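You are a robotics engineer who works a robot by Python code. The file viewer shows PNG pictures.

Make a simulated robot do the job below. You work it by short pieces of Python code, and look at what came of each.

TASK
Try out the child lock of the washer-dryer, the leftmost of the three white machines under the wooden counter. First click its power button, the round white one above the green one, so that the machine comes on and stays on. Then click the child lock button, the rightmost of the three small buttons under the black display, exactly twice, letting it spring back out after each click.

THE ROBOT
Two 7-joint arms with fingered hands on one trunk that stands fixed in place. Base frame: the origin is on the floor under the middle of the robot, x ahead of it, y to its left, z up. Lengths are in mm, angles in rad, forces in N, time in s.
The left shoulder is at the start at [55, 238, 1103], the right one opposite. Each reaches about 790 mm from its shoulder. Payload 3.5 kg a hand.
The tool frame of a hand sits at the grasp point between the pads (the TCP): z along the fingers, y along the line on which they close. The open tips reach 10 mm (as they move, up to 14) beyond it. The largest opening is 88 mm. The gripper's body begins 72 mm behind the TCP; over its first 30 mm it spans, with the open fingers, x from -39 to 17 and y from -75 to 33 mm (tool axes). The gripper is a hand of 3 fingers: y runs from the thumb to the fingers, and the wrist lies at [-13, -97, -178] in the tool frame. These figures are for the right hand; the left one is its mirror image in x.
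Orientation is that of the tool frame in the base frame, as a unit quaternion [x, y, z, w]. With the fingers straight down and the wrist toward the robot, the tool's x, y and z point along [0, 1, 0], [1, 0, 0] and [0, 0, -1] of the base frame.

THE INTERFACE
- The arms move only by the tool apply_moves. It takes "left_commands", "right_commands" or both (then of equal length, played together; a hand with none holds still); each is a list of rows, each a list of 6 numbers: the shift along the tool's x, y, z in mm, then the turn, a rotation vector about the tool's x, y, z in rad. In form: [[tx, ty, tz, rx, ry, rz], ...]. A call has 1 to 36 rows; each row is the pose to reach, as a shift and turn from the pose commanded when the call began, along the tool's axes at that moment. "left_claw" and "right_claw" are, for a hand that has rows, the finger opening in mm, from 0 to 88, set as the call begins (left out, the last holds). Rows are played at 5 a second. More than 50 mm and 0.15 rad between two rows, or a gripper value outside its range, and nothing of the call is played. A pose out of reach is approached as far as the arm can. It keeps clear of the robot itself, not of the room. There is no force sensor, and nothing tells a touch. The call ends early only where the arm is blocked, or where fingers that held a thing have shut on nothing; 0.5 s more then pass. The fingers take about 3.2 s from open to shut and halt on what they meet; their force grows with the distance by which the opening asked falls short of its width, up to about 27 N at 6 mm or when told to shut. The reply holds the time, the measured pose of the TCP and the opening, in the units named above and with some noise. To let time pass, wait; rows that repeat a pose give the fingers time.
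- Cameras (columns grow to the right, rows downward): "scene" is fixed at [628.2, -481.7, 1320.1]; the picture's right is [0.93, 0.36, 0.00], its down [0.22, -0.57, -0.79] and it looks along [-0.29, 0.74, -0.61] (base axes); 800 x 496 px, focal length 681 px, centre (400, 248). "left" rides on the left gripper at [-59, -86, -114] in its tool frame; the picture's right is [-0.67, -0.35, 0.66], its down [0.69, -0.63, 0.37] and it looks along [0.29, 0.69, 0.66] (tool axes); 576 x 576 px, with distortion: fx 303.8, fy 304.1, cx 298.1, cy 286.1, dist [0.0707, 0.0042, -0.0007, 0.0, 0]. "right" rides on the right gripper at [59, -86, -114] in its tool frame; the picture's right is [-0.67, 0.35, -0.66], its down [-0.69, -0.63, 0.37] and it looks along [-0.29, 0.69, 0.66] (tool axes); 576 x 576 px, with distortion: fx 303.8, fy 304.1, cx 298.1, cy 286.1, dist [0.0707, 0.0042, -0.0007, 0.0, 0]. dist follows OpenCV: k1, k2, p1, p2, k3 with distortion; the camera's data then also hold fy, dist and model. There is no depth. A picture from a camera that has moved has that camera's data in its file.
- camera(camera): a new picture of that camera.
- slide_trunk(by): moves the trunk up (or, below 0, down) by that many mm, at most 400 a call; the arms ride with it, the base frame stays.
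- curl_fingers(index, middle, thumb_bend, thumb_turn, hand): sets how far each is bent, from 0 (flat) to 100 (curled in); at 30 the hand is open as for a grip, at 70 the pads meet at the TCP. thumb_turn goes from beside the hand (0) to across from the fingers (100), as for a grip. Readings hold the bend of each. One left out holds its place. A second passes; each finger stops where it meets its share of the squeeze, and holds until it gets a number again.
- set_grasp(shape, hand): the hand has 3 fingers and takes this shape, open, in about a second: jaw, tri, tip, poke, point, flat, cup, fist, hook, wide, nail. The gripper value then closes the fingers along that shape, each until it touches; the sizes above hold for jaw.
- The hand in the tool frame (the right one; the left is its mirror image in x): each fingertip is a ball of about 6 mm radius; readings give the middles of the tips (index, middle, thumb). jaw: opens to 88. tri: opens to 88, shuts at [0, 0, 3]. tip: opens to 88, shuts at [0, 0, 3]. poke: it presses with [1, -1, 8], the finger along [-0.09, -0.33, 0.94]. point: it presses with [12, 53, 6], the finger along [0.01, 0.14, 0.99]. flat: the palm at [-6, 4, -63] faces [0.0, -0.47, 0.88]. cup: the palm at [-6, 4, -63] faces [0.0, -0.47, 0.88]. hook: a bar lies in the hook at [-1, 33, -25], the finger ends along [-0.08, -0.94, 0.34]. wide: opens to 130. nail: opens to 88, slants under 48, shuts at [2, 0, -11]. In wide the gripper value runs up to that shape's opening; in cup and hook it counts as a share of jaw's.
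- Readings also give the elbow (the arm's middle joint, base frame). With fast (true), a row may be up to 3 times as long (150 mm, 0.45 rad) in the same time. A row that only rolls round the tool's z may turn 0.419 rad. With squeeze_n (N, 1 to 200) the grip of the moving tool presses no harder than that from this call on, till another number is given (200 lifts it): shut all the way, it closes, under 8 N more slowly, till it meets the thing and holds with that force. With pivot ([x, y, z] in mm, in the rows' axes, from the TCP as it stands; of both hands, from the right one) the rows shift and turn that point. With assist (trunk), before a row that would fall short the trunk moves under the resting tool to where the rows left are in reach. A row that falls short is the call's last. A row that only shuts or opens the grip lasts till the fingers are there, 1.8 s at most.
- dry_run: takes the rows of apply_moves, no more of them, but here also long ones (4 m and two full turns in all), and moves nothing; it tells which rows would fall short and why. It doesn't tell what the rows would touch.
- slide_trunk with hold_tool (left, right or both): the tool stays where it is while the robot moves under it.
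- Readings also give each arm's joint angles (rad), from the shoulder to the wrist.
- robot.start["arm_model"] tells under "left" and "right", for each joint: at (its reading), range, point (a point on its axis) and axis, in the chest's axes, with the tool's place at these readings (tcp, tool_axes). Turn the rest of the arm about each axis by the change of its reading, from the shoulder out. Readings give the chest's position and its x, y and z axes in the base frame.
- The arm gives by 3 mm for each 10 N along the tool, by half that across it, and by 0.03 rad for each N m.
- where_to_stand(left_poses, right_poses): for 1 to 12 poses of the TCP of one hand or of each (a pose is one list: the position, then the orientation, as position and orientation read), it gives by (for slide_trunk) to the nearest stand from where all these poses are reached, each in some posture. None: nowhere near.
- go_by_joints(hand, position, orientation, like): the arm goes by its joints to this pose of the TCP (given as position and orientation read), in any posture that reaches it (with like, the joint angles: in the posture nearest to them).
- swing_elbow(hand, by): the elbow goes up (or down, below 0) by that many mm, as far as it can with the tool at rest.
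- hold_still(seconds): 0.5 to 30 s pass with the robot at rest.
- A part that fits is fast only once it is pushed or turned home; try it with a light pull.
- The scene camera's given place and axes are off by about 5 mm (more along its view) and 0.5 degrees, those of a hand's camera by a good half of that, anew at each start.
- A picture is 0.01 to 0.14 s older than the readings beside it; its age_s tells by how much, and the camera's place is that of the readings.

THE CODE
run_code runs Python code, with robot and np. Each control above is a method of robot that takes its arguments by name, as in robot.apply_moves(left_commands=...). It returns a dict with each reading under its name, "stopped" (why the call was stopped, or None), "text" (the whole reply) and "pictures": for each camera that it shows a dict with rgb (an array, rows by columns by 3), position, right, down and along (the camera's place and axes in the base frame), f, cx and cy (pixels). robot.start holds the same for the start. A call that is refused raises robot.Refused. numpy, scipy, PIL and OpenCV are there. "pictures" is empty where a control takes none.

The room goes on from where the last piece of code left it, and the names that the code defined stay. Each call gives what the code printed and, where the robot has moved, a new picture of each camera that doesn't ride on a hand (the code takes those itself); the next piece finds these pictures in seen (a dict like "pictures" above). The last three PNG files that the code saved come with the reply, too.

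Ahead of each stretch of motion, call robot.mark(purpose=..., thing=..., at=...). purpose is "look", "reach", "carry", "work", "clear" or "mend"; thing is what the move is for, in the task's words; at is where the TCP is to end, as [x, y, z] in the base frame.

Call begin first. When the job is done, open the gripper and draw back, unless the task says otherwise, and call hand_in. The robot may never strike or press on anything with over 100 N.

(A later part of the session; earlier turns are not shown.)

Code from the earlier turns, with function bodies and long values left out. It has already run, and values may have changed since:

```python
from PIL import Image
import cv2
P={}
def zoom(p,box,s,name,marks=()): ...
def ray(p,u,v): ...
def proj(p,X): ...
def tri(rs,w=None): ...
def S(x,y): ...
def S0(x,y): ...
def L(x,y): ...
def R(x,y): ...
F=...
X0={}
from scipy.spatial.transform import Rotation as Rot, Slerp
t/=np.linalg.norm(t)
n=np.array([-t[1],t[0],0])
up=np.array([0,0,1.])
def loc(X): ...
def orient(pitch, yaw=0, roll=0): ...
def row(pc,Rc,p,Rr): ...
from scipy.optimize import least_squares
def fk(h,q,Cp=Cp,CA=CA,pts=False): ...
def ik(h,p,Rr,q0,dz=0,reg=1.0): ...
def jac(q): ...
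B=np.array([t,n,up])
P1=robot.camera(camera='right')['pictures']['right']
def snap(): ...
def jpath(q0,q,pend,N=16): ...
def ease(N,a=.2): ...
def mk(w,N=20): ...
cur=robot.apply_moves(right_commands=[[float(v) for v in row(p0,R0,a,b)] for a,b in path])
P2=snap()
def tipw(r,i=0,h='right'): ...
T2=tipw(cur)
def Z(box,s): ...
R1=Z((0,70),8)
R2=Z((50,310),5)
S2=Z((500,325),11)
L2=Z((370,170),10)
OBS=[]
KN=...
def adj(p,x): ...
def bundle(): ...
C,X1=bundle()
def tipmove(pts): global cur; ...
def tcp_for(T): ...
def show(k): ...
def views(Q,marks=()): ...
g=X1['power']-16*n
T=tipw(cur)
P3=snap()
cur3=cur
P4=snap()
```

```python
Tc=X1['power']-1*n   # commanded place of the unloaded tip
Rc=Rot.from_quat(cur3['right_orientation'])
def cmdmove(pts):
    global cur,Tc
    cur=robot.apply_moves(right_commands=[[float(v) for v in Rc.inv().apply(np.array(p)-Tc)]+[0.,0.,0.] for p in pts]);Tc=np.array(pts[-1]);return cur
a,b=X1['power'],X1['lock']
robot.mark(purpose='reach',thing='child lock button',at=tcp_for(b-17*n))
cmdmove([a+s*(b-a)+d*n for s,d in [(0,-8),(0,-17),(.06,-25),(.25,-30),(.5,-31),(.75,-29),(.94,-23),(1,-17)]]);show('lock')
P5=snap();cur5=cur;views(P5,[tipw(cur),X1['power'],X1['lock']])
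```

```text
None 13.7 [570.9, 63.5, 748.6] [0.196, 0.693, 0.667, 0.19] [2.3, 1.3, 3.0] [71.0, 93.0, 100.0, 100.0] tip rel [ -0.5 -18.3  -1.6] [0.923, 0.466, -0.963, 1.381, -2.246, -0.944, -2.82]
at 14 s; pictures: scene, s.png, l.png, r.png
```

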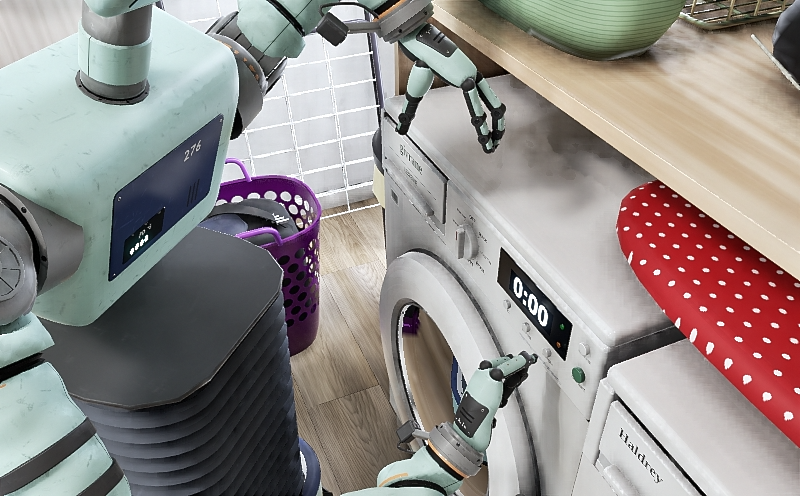

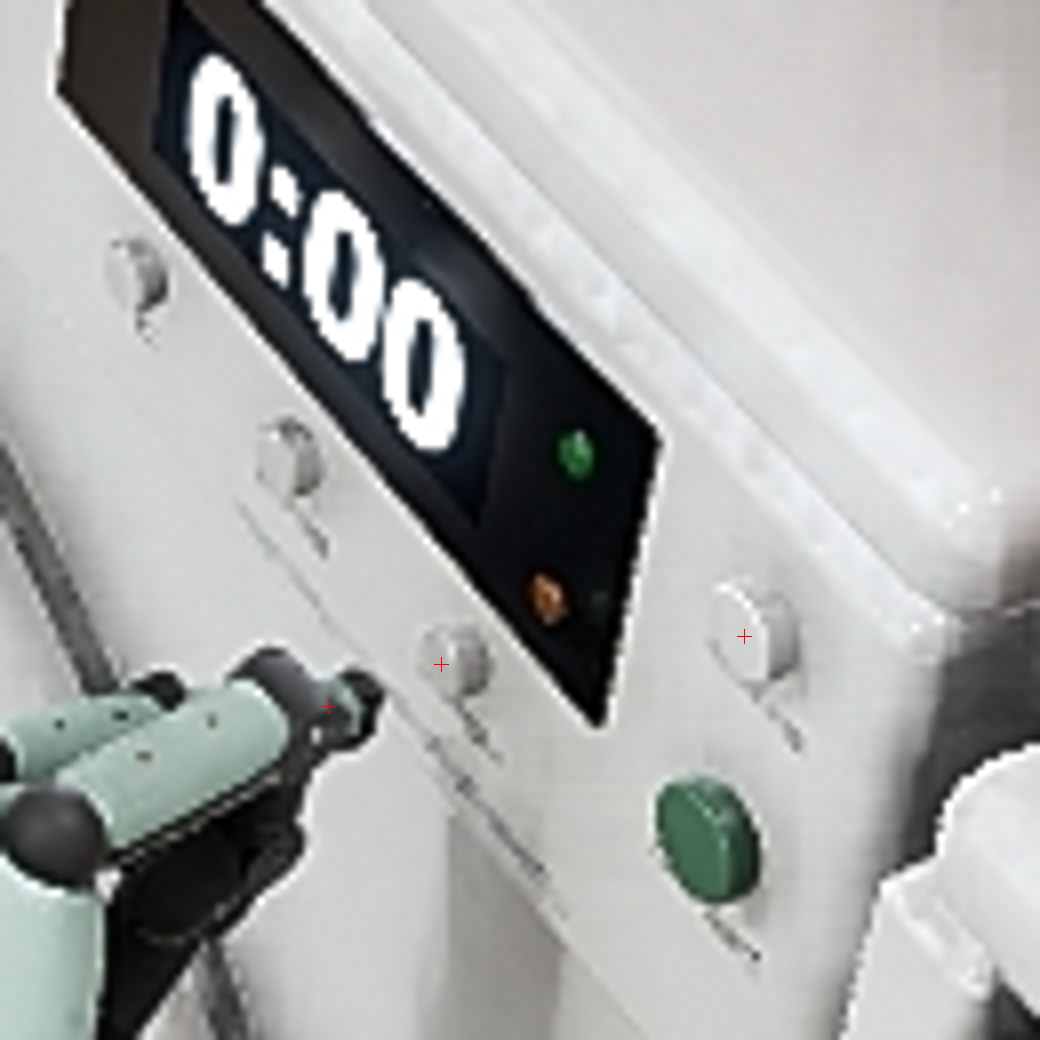

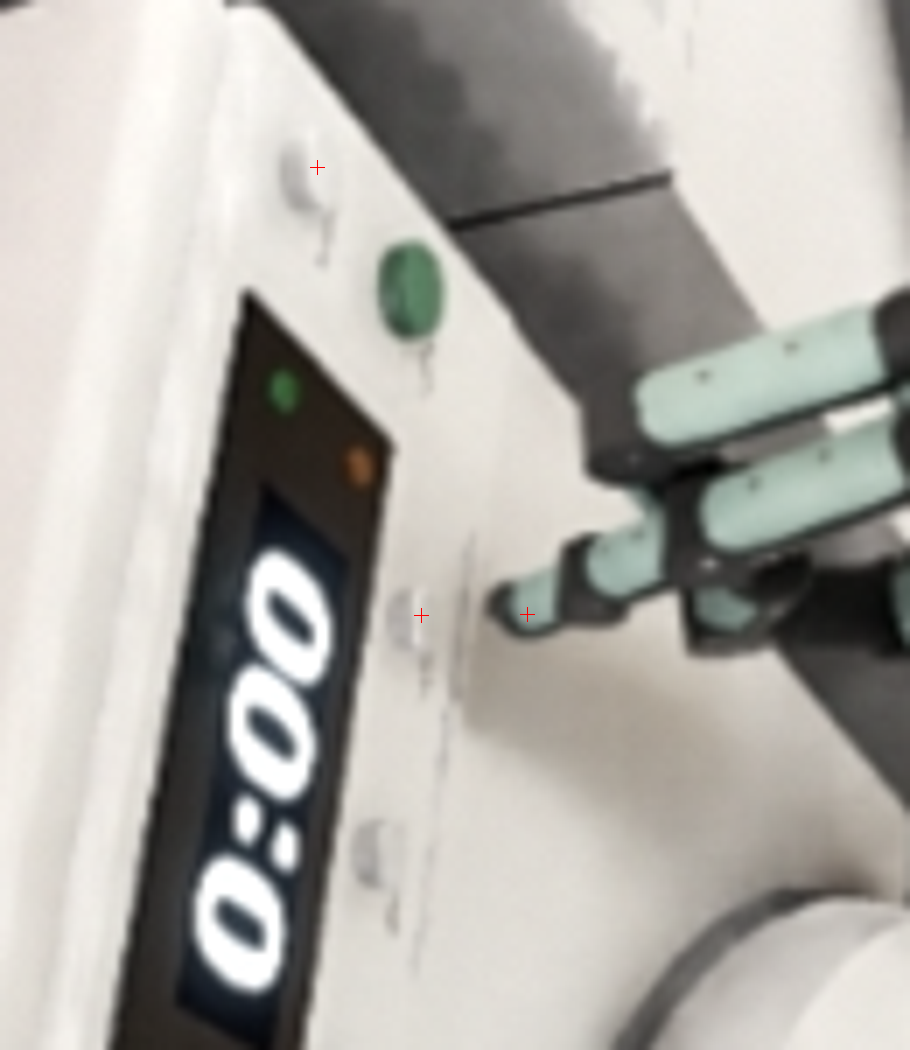

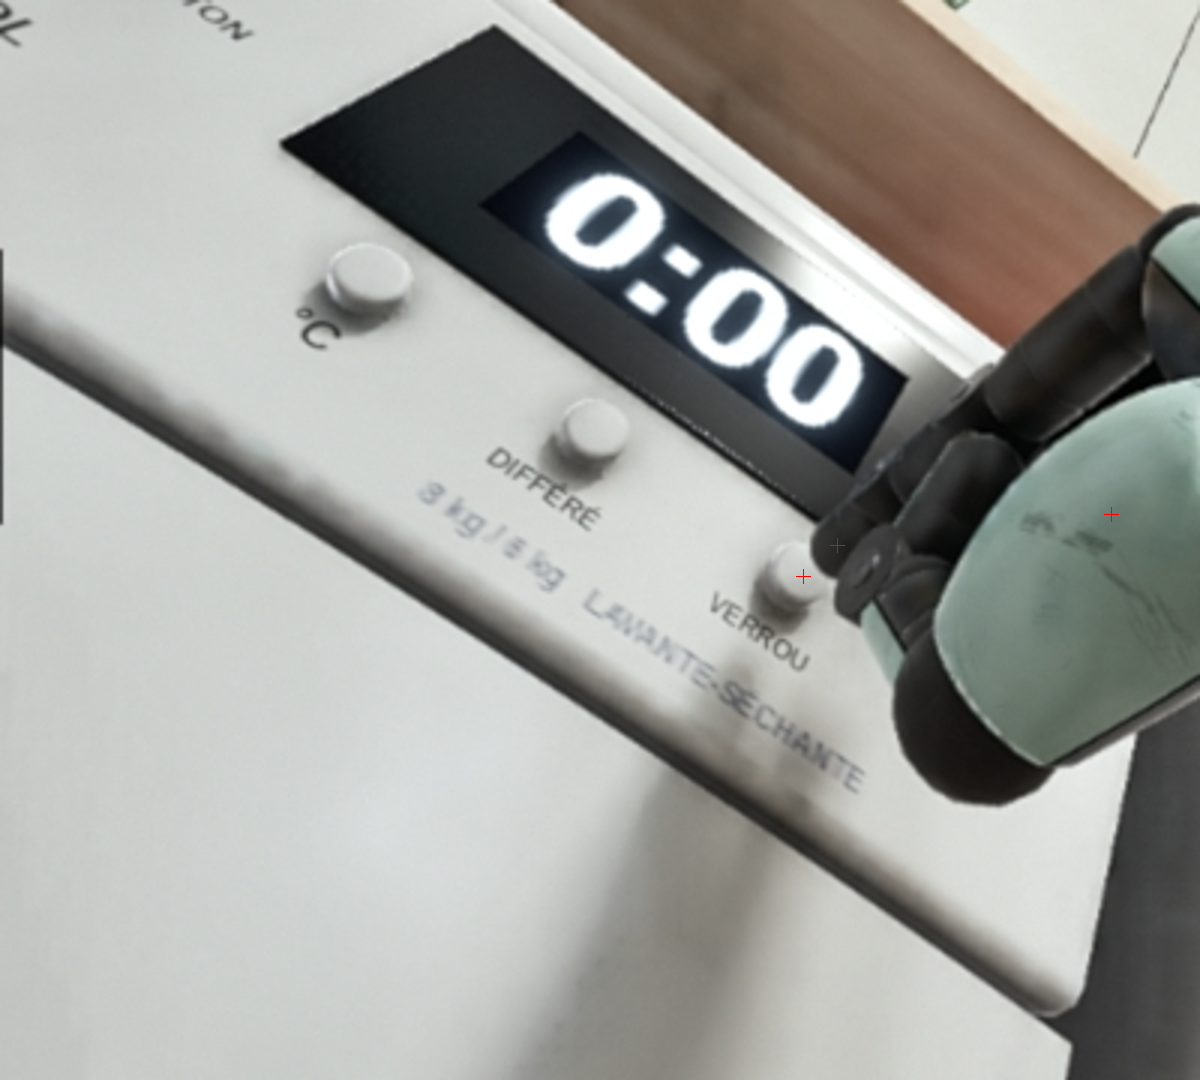

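```python
Rc=Rot.from_quat(cur['right_orientation']);Tc=np.array(cur['right_position'])+Rc.apply([2.5,.6,3.1])
robot.mark(purpose='work',thing='child lock button',at=tcp_for(b-1*n))
cmdmove([b+d*n for d in [-13,-8,-4,-1]]);show('lock')
P6=snap();cur6=cur;views(P6)
```

```text
None 14.7 [581.8, 72.9, 752.4] [0.196, 0.693, 0.667, 0.191] [1.7, -1.4, 2.0] [71.0, 93.0, 100.0, 100.0] tip rel [ 1.2 -4.9 -0.5] [0.96, 0.435, -0.963, 1.326, -2.246, -0.946, -2.805]
at 15 s; pictures: scene, s.png, l.png, r.png
```

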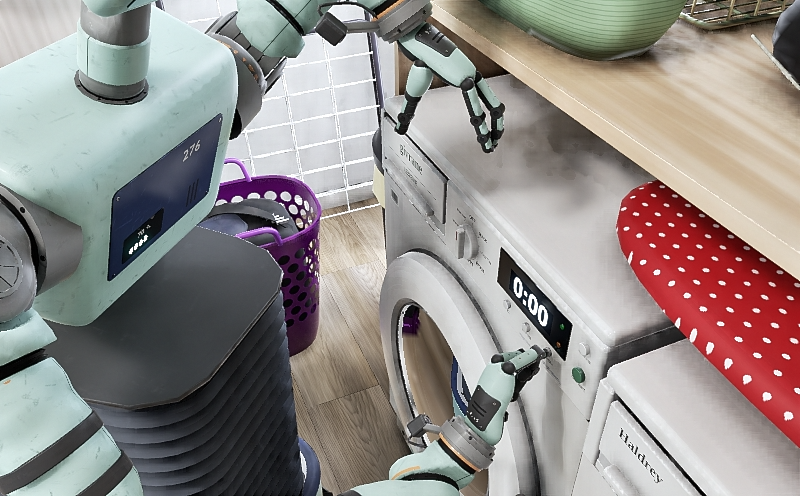

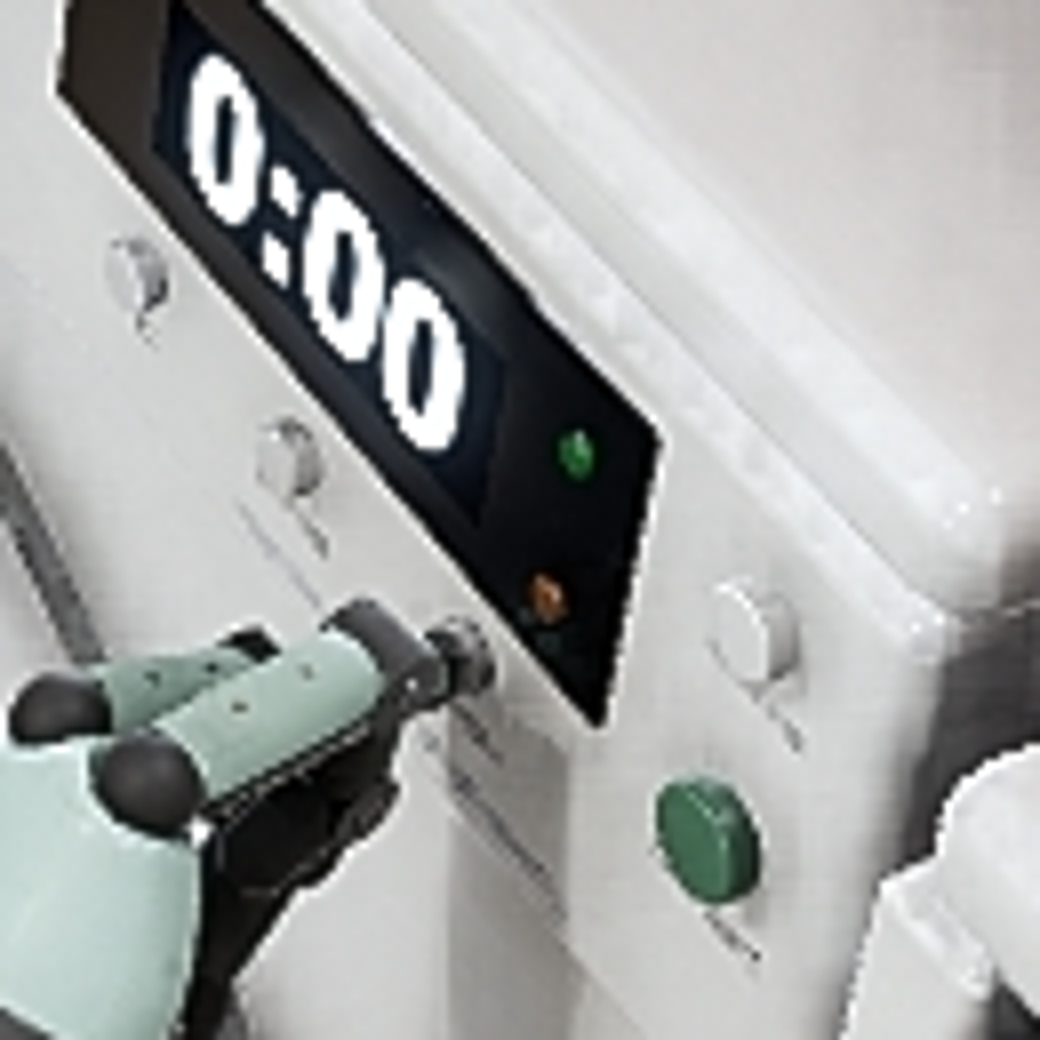

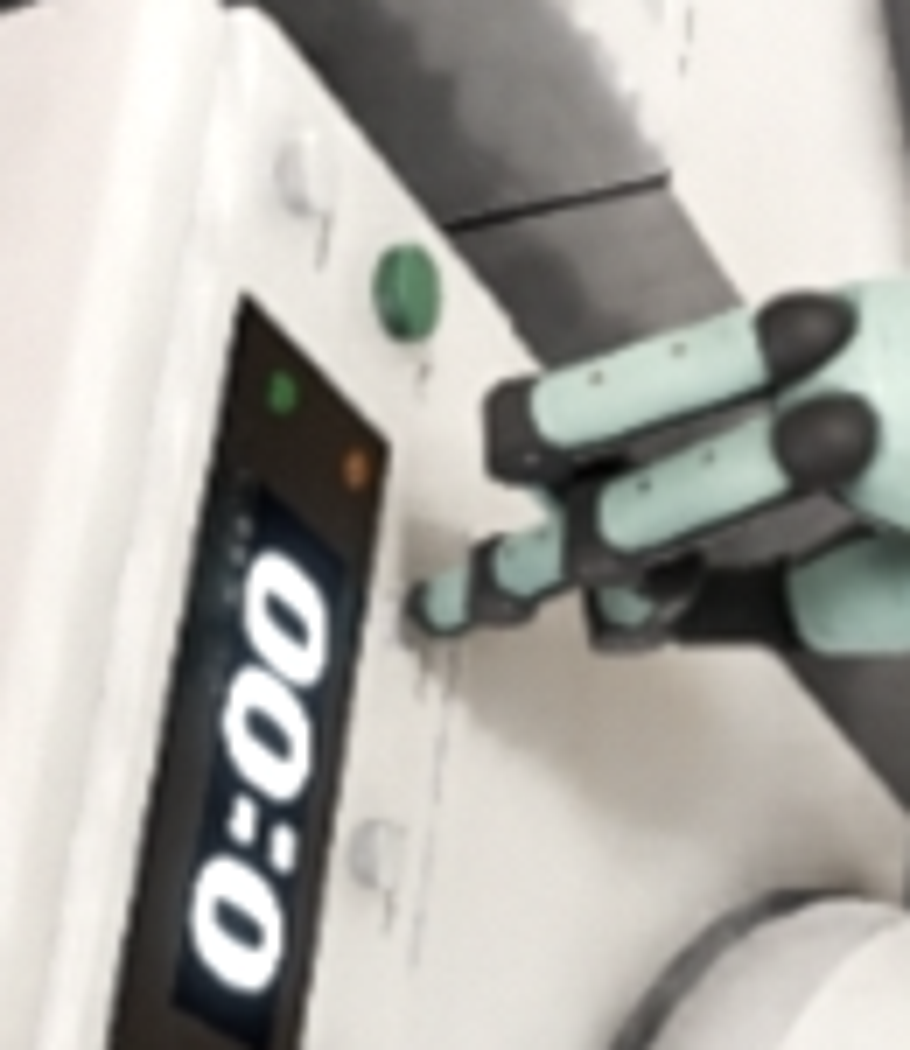

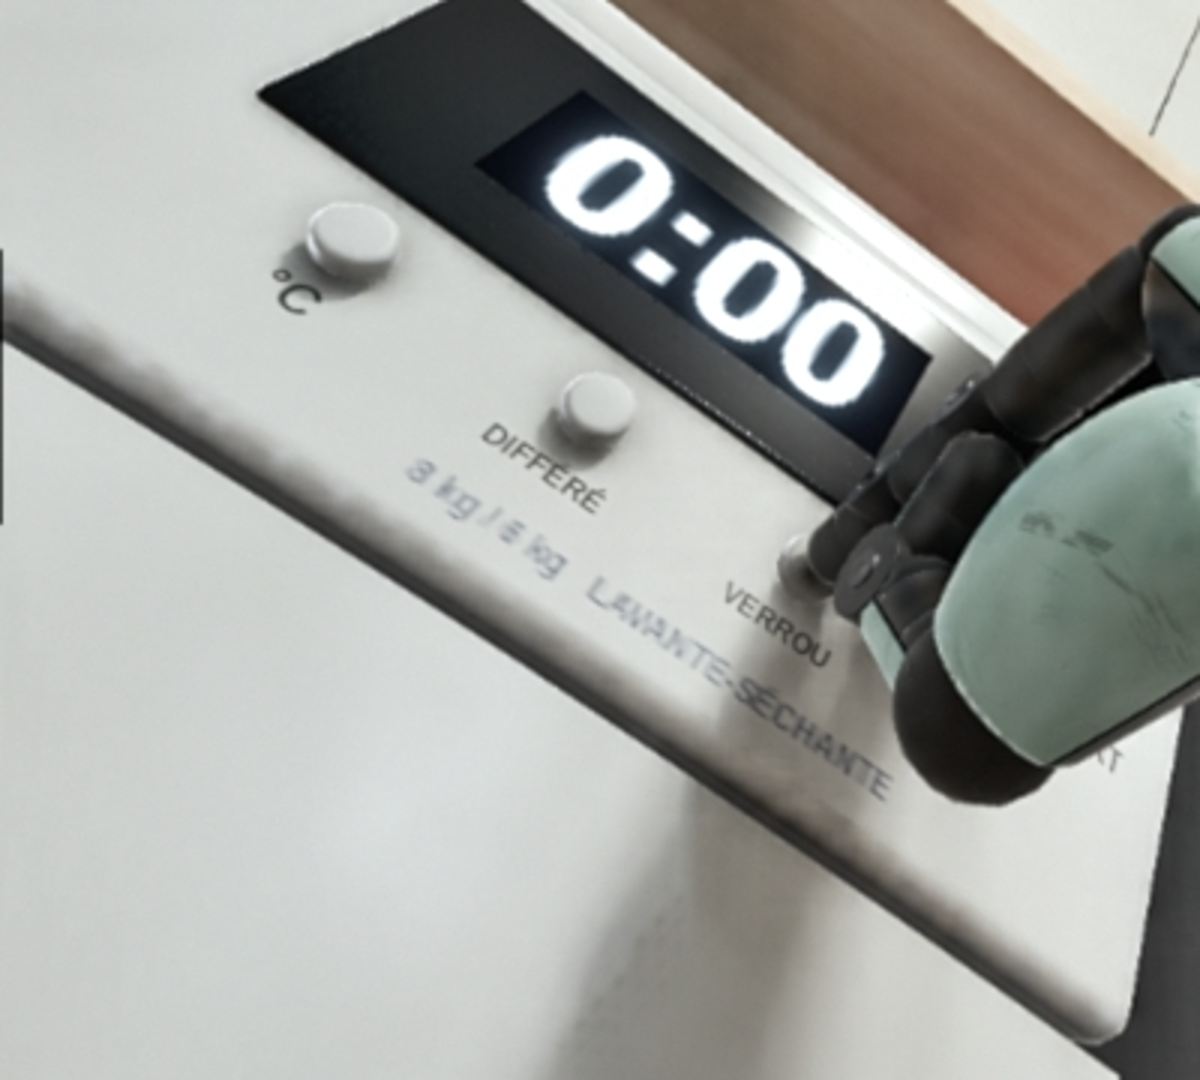

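```python
def crop(p,X,c,w=16,s=16,rgb=None):
    u,v=proj(adj(p,C[c]),X);u=int(round(u));v=int(round(v))
    return np.array(Image.fromarray(p['rgb'] if rgb is None else rgb).crop((u-w,v-w,u+w,v+w)).resize((2*w*s,2*w*s),Image.LANCZOS))
av=lambda L_:np.mean([p['rgb'].astype(float) for p in L_],0).astype(np.uint8)
S6=[P6['scene'],seen['scene']]
top=np.hstack([crop(P5['scene'],b,'scene',rgb=av([P['scene'],P2['scene'],P5['scene']])),crop(P6['scene'],b,'scene',rgb=av(S6))])
bot=np.hstack([crop(P3['scene'],a,'scene',rgb=av([P['scene'],P2['scene'],P5['scene']])),crop(P4['scene'],a,'scene')])
Image.fromarray(np.vstack([top,bot])).save('c.png')
def rect(p,X,c='right',half=20,s=13):
    g=np.arange(-half,half,1/s);U,V=np.meshgrid(g,g);W=X+U[...,None]*t-V[...,None]*up
    q=adj(p,C[c]);d=(W.reshape(-1,3)-q['position'])@np.array([q['right'],q['down'],q['along']]).T
    K=np.array([[q['f'],0,q['cx']],[0,q['fy'],q['cy']],[0,0,1]])
    uv=cv2.projectPoints(d,np.zeros(3),np.zeros(3),K,np.array(q['dist'],float))[0].reshape(U.shape+(2,)).astype(np.float32)
    return cv2.remap(p['rgb'],uv[...,0],uv[...,1],cv2.INTER_CUBIC)
Image.fromarray(np.vstack([np.hstack([rect(P5['right'],b+5*n),rect(P6['right'],b+5*n)]),np.hstack([rect(P3['right'],a+5*n),rect(P4['right'],a+5*n)])])).save('d.png')
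```

```text
at 15 s; pictures: c.png, d.png
```

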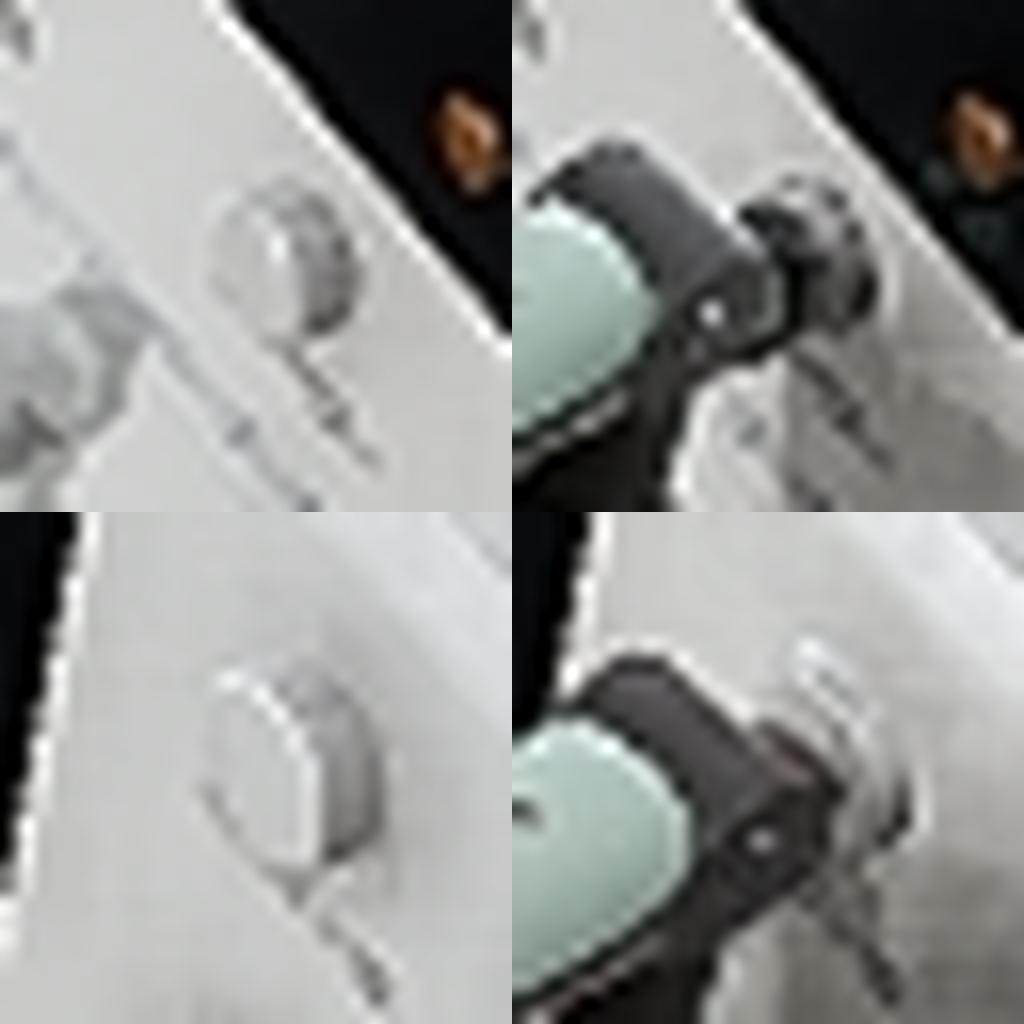

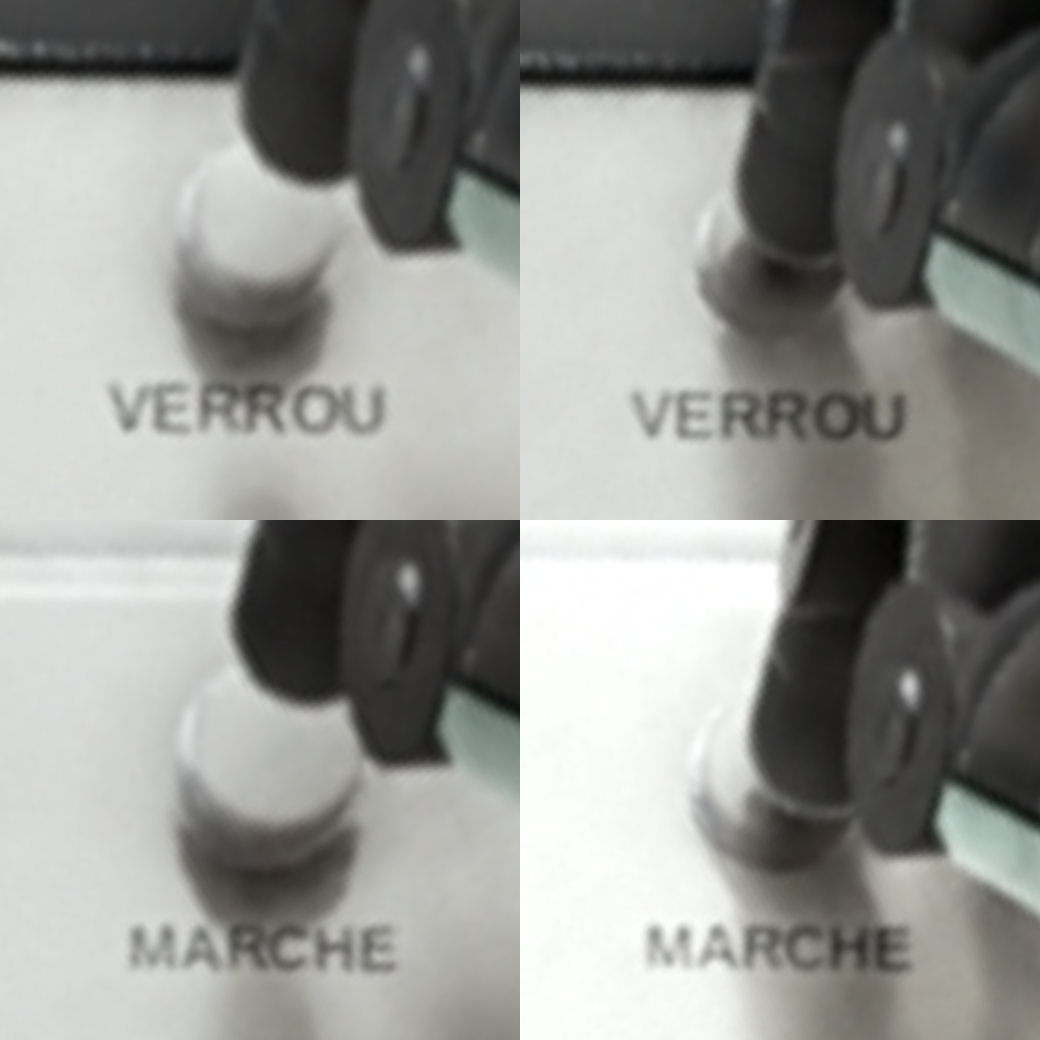

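```python
robot.mark(purpose='work',thing='child lock button',at=tcp_for(b-4*n))
cmdmove([b+1*n-.5*t]);show('lock')
P7=snap();cur7=cur;views(P7)
Image.fromarray(np.vstack([np.hstack([crop(P6['scene'],b,'scene'),crop(P7['scene'],b,'scene')]),np.hstack([rect(P6['right'],b+5*n)[:512,:512],rect(P7['right'],b+5*n)[:512,:512]])])).save('c.png')
```

```text
None 15.4 [582.0, 72.9, 752.1] [0.196, 0.692, 0.667, 0.192] [1.7, -1.4, 2.0] [71.0, 93.0, 100.0, 100.0] tip rel [ 1.3 -4.7 -0.8] [0.962, 0.431, -0.965, 1.319, -2.246, -0.951, -2.801]
at 15 s; pictures: scene, l.png, r.png, c.png
```

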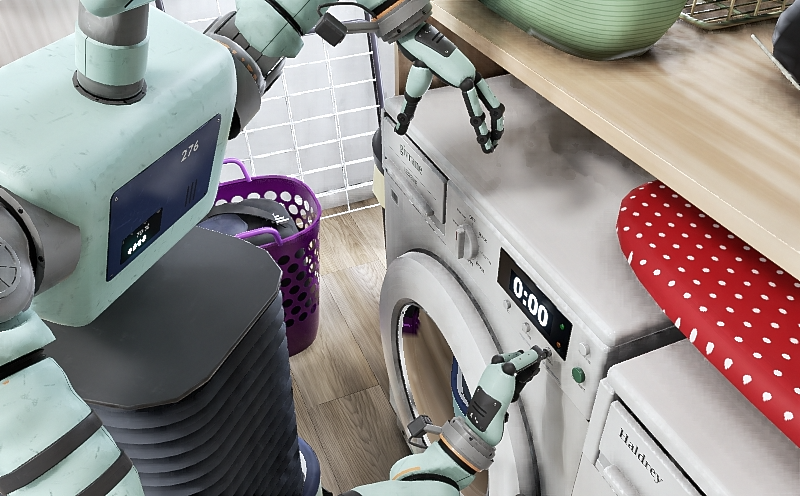

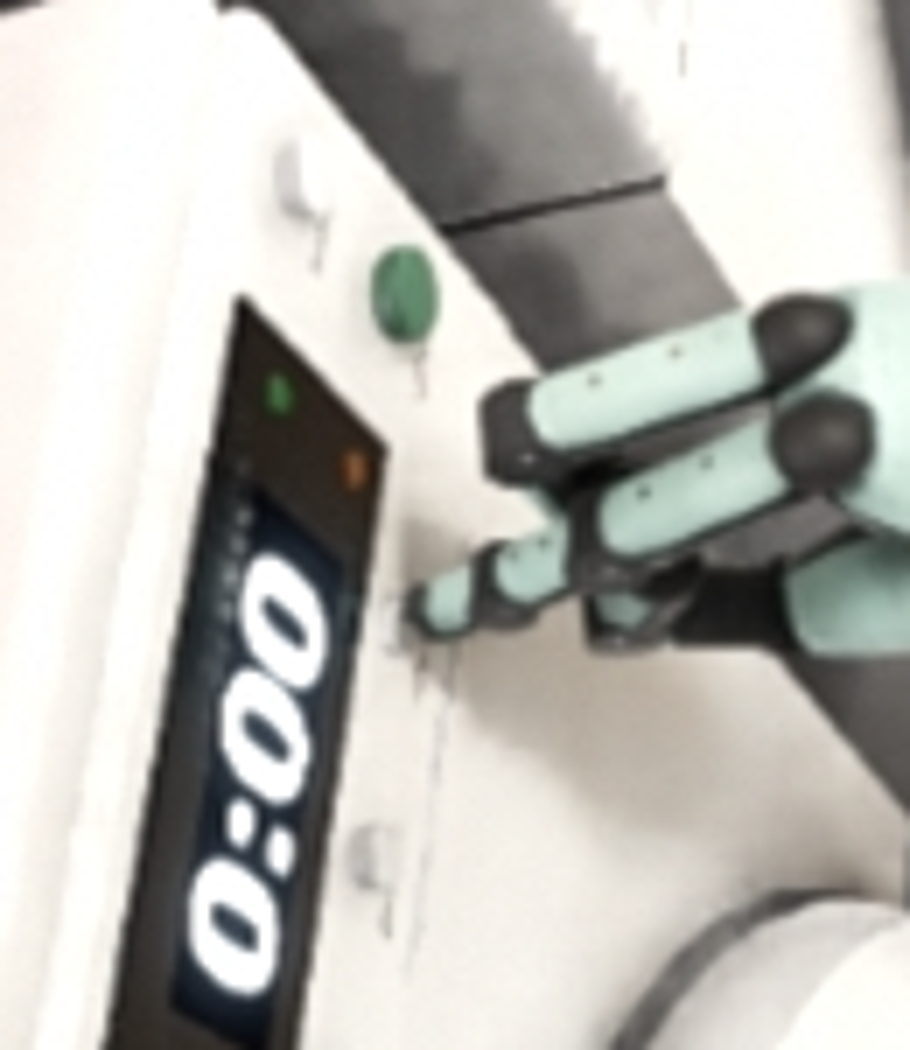

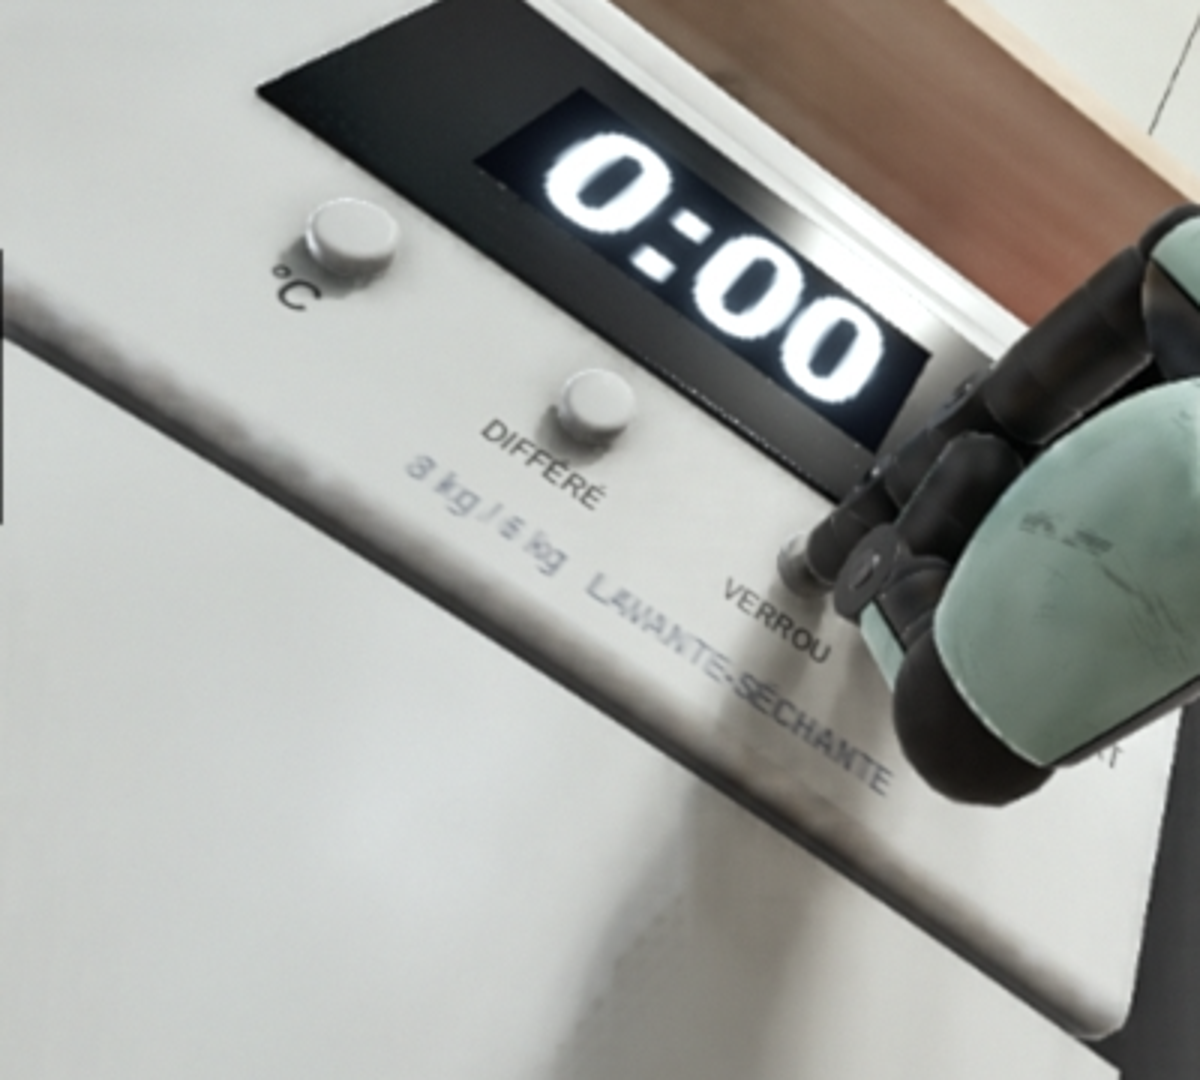

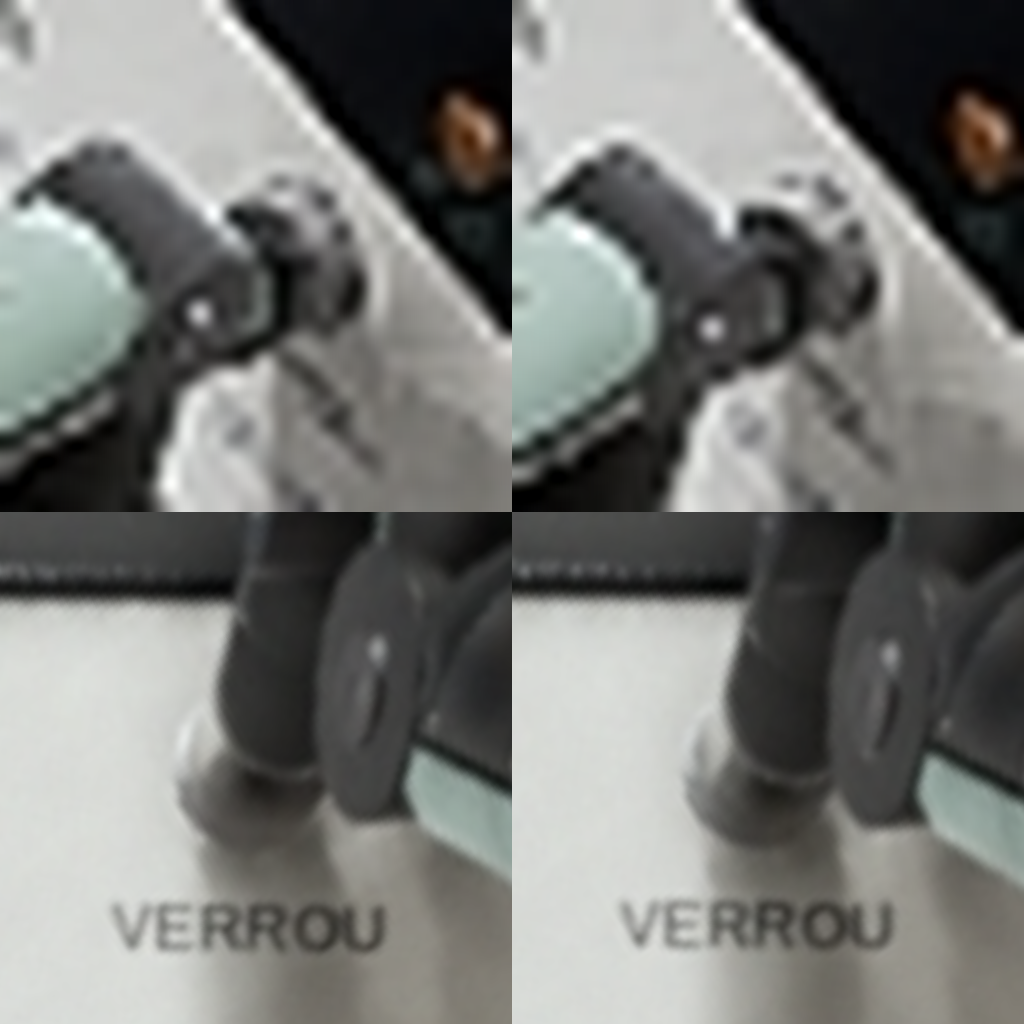

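```python
b2=b-.7*t+.5*up
robot.mark(purpose='work',thing='child lock button',at=tcp_for(b2-17*n))
cmdmove([b-.5*t-5*n,b2-12*n,b2-17*n]);show('lock')
P8=snap();cur8=cur;views(P8)
Image.fromarray(np.vstack([np.hstack([crop(P5['scene'],b,'scene'),crop(P8['scene'],b,'scene')]),np.hstack([rect(P5['right'],b+5*n)[:512,:512],rect(P8['right'],b+5*n)[:512,:512]])])).save('c.png')
```

```text
None 16.4 [573.2, 66.5, 752.7] [0.198, 0.694, 0.665, 0.191] [2.0, 1.4, 3.2] [71.0, 93.0, 100.0, 100.0] tip rel [ -0.8 -14.3   2.5] [0.929, 0.464, -0.958, 1.389, -2.246, -0.925, -2.831]
at 16 s; pictures: scene, l.png, r.png, c.png
```

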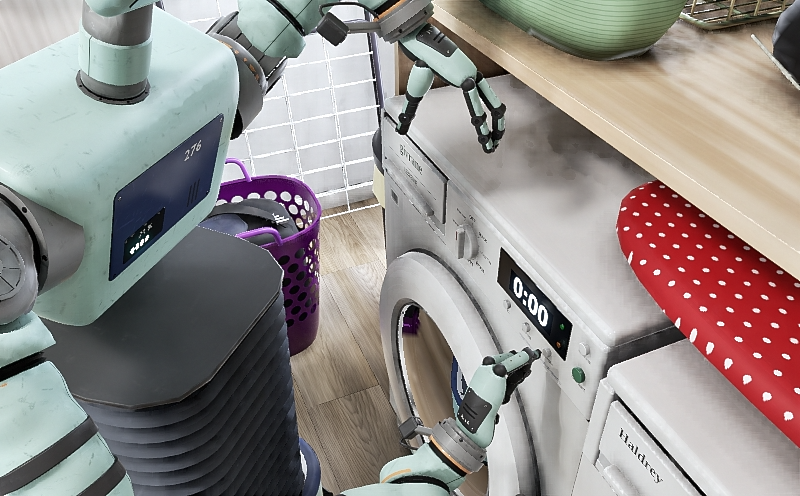

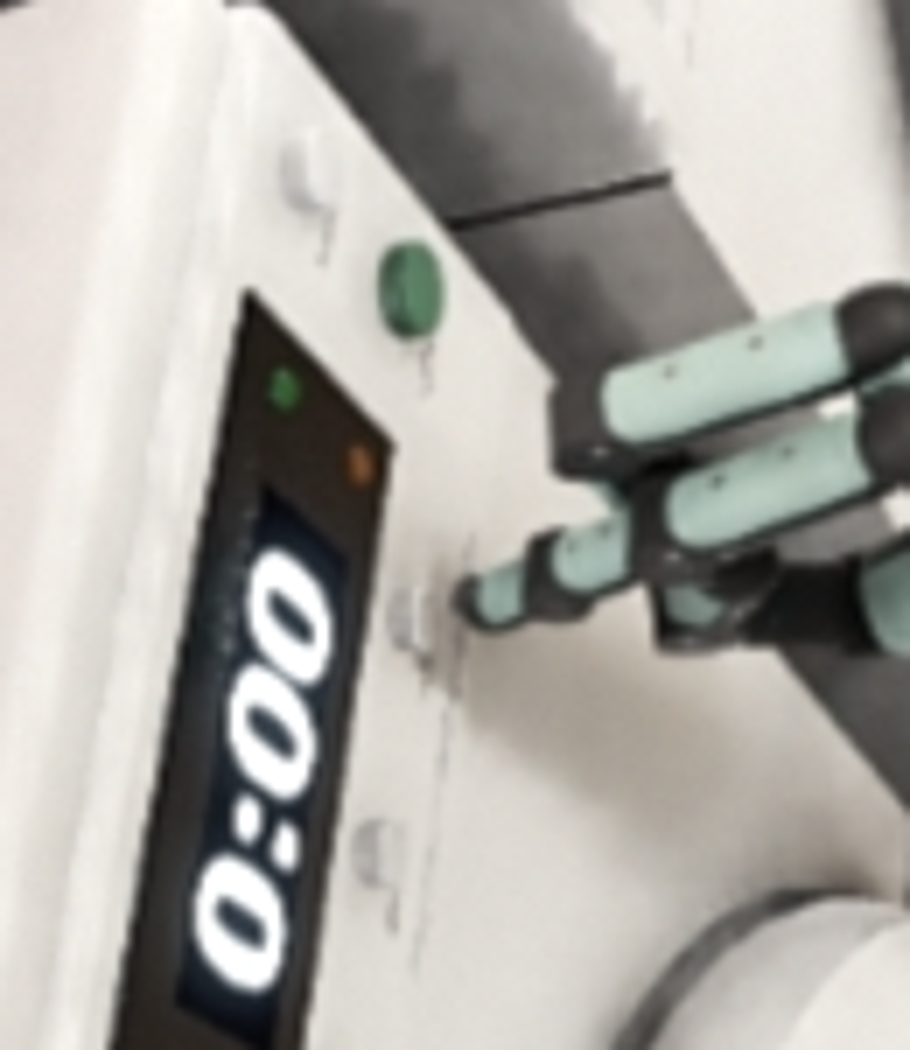

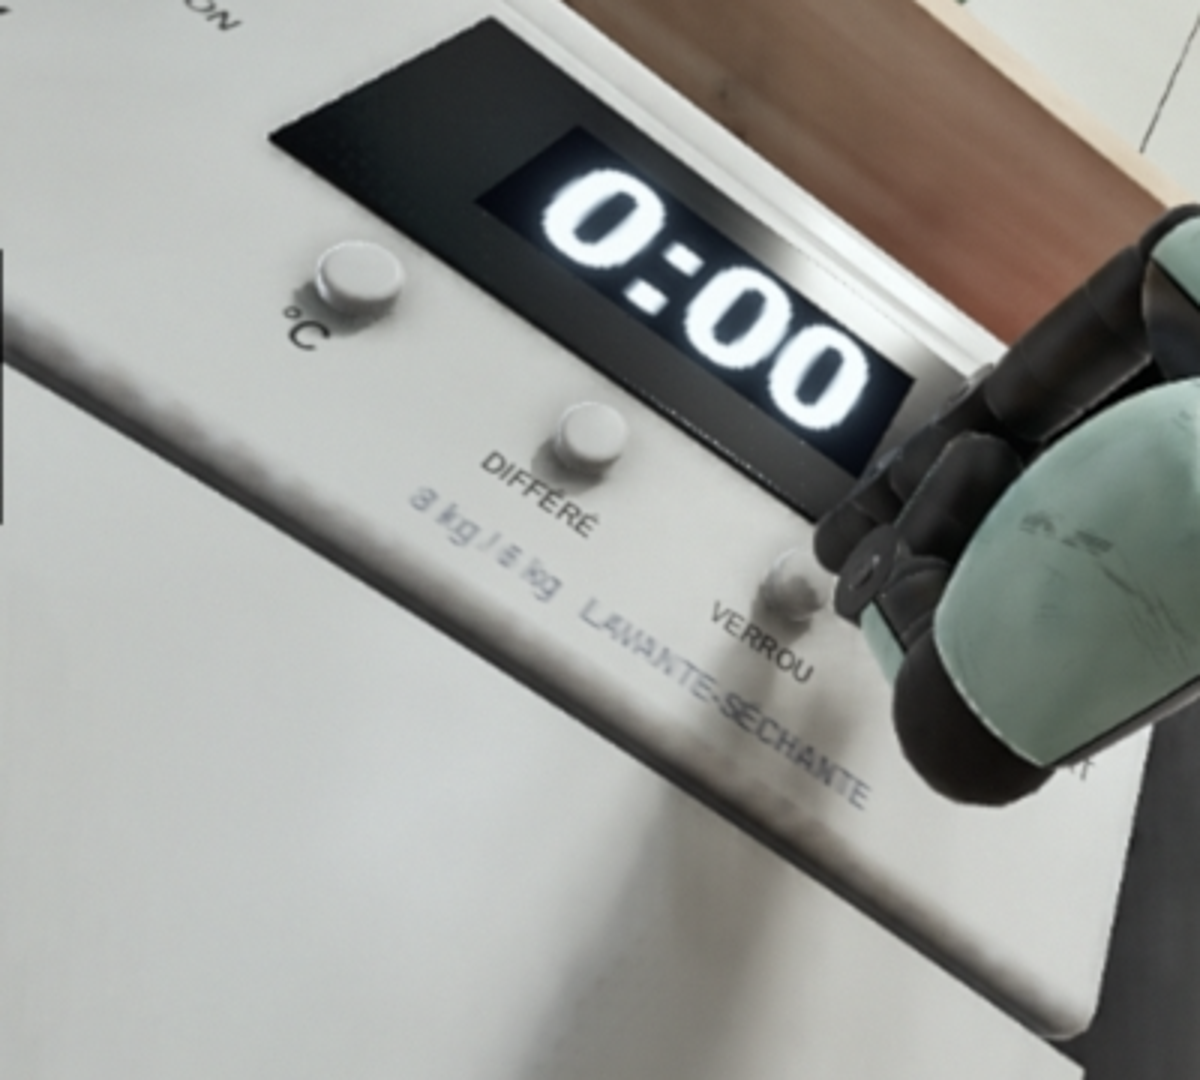

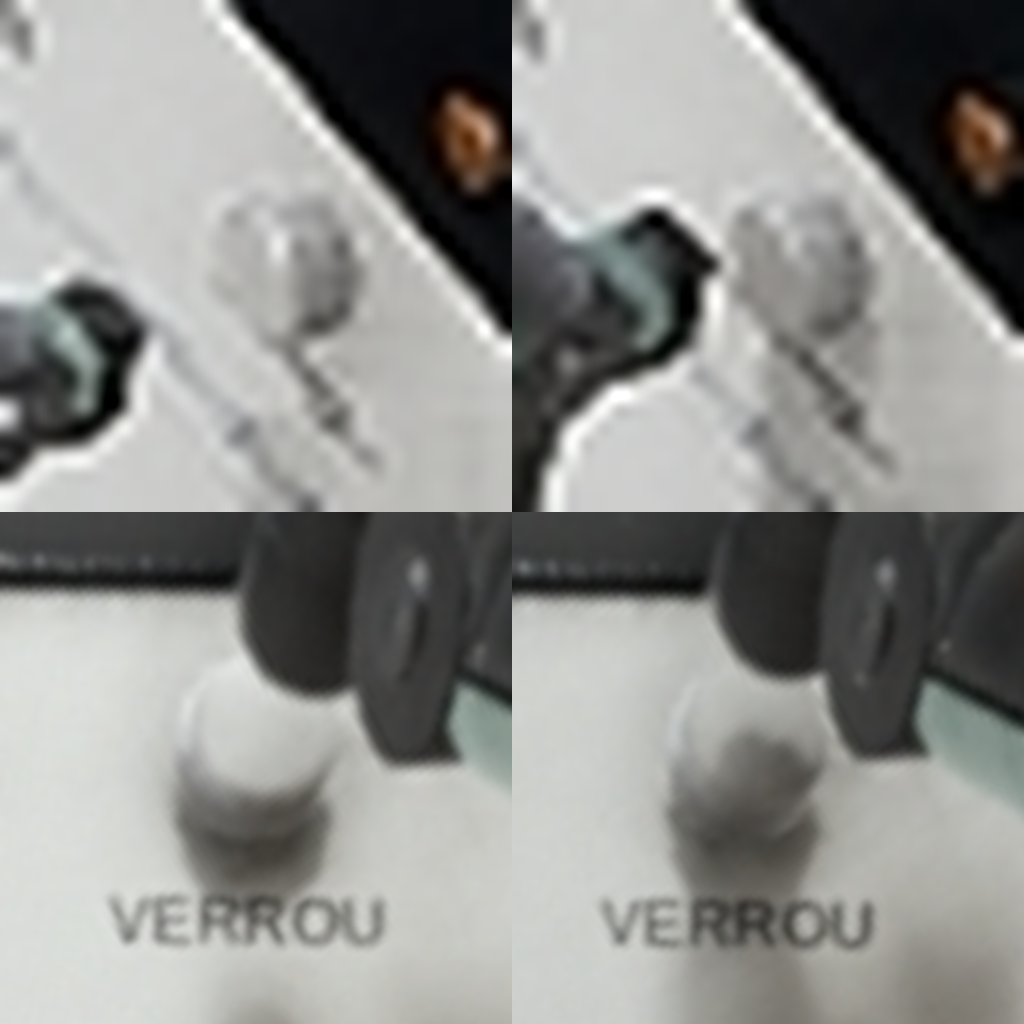

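```python
b3=b-.5*t-.3*up
robot.mark(purpose='work',thing='child lock button',at=tcp_for(b3-4*n))
cmdmove([b3+d*n for d in [-12.5,-8,-3.5,.5]]);show('lock')
P9=snap();cur9=cur;views(P9)
Image.fromarray(np.vstack([np.hstack([crop(P7['scene'],b,'scene'),crop(P9['scene'],b,'scene')]),np.hstack([rect(P7['right'],b+5*n)[:512,:512],rect(P9['right'],b+5*n)[:512,:512]])])).save('c.png')
print(robot.dry_run(right_commands=[[float(v) for v in Rc.inv().apply(d)]+[0,0,0] for d in [-20*n,-60*n+10*up+5*t,-125*n+40*up+25*t]])['text'])
```

```text
None 17.7 [582.5, 73.2, 753.8] [0.196, 0.691, 0.668, 0.192] [2.4, -1.2, 2.9] [71.0, 93.0, 100.0, 100.0] tip rel [ 0.6 -3.4  1.1] [0.962, 0.431, -0.963, 1.321, -2.246, -0.948, -2.803]
every row is in reach
right fingertips at the last pose, as now bent (base frame): [[514.0, -25.0, 792.0], [500.0, -66.0, 792.0], [492.0, -54.0, 791.0]]
at 18 s; pictures: scene, l.png, r.png, c.png
```

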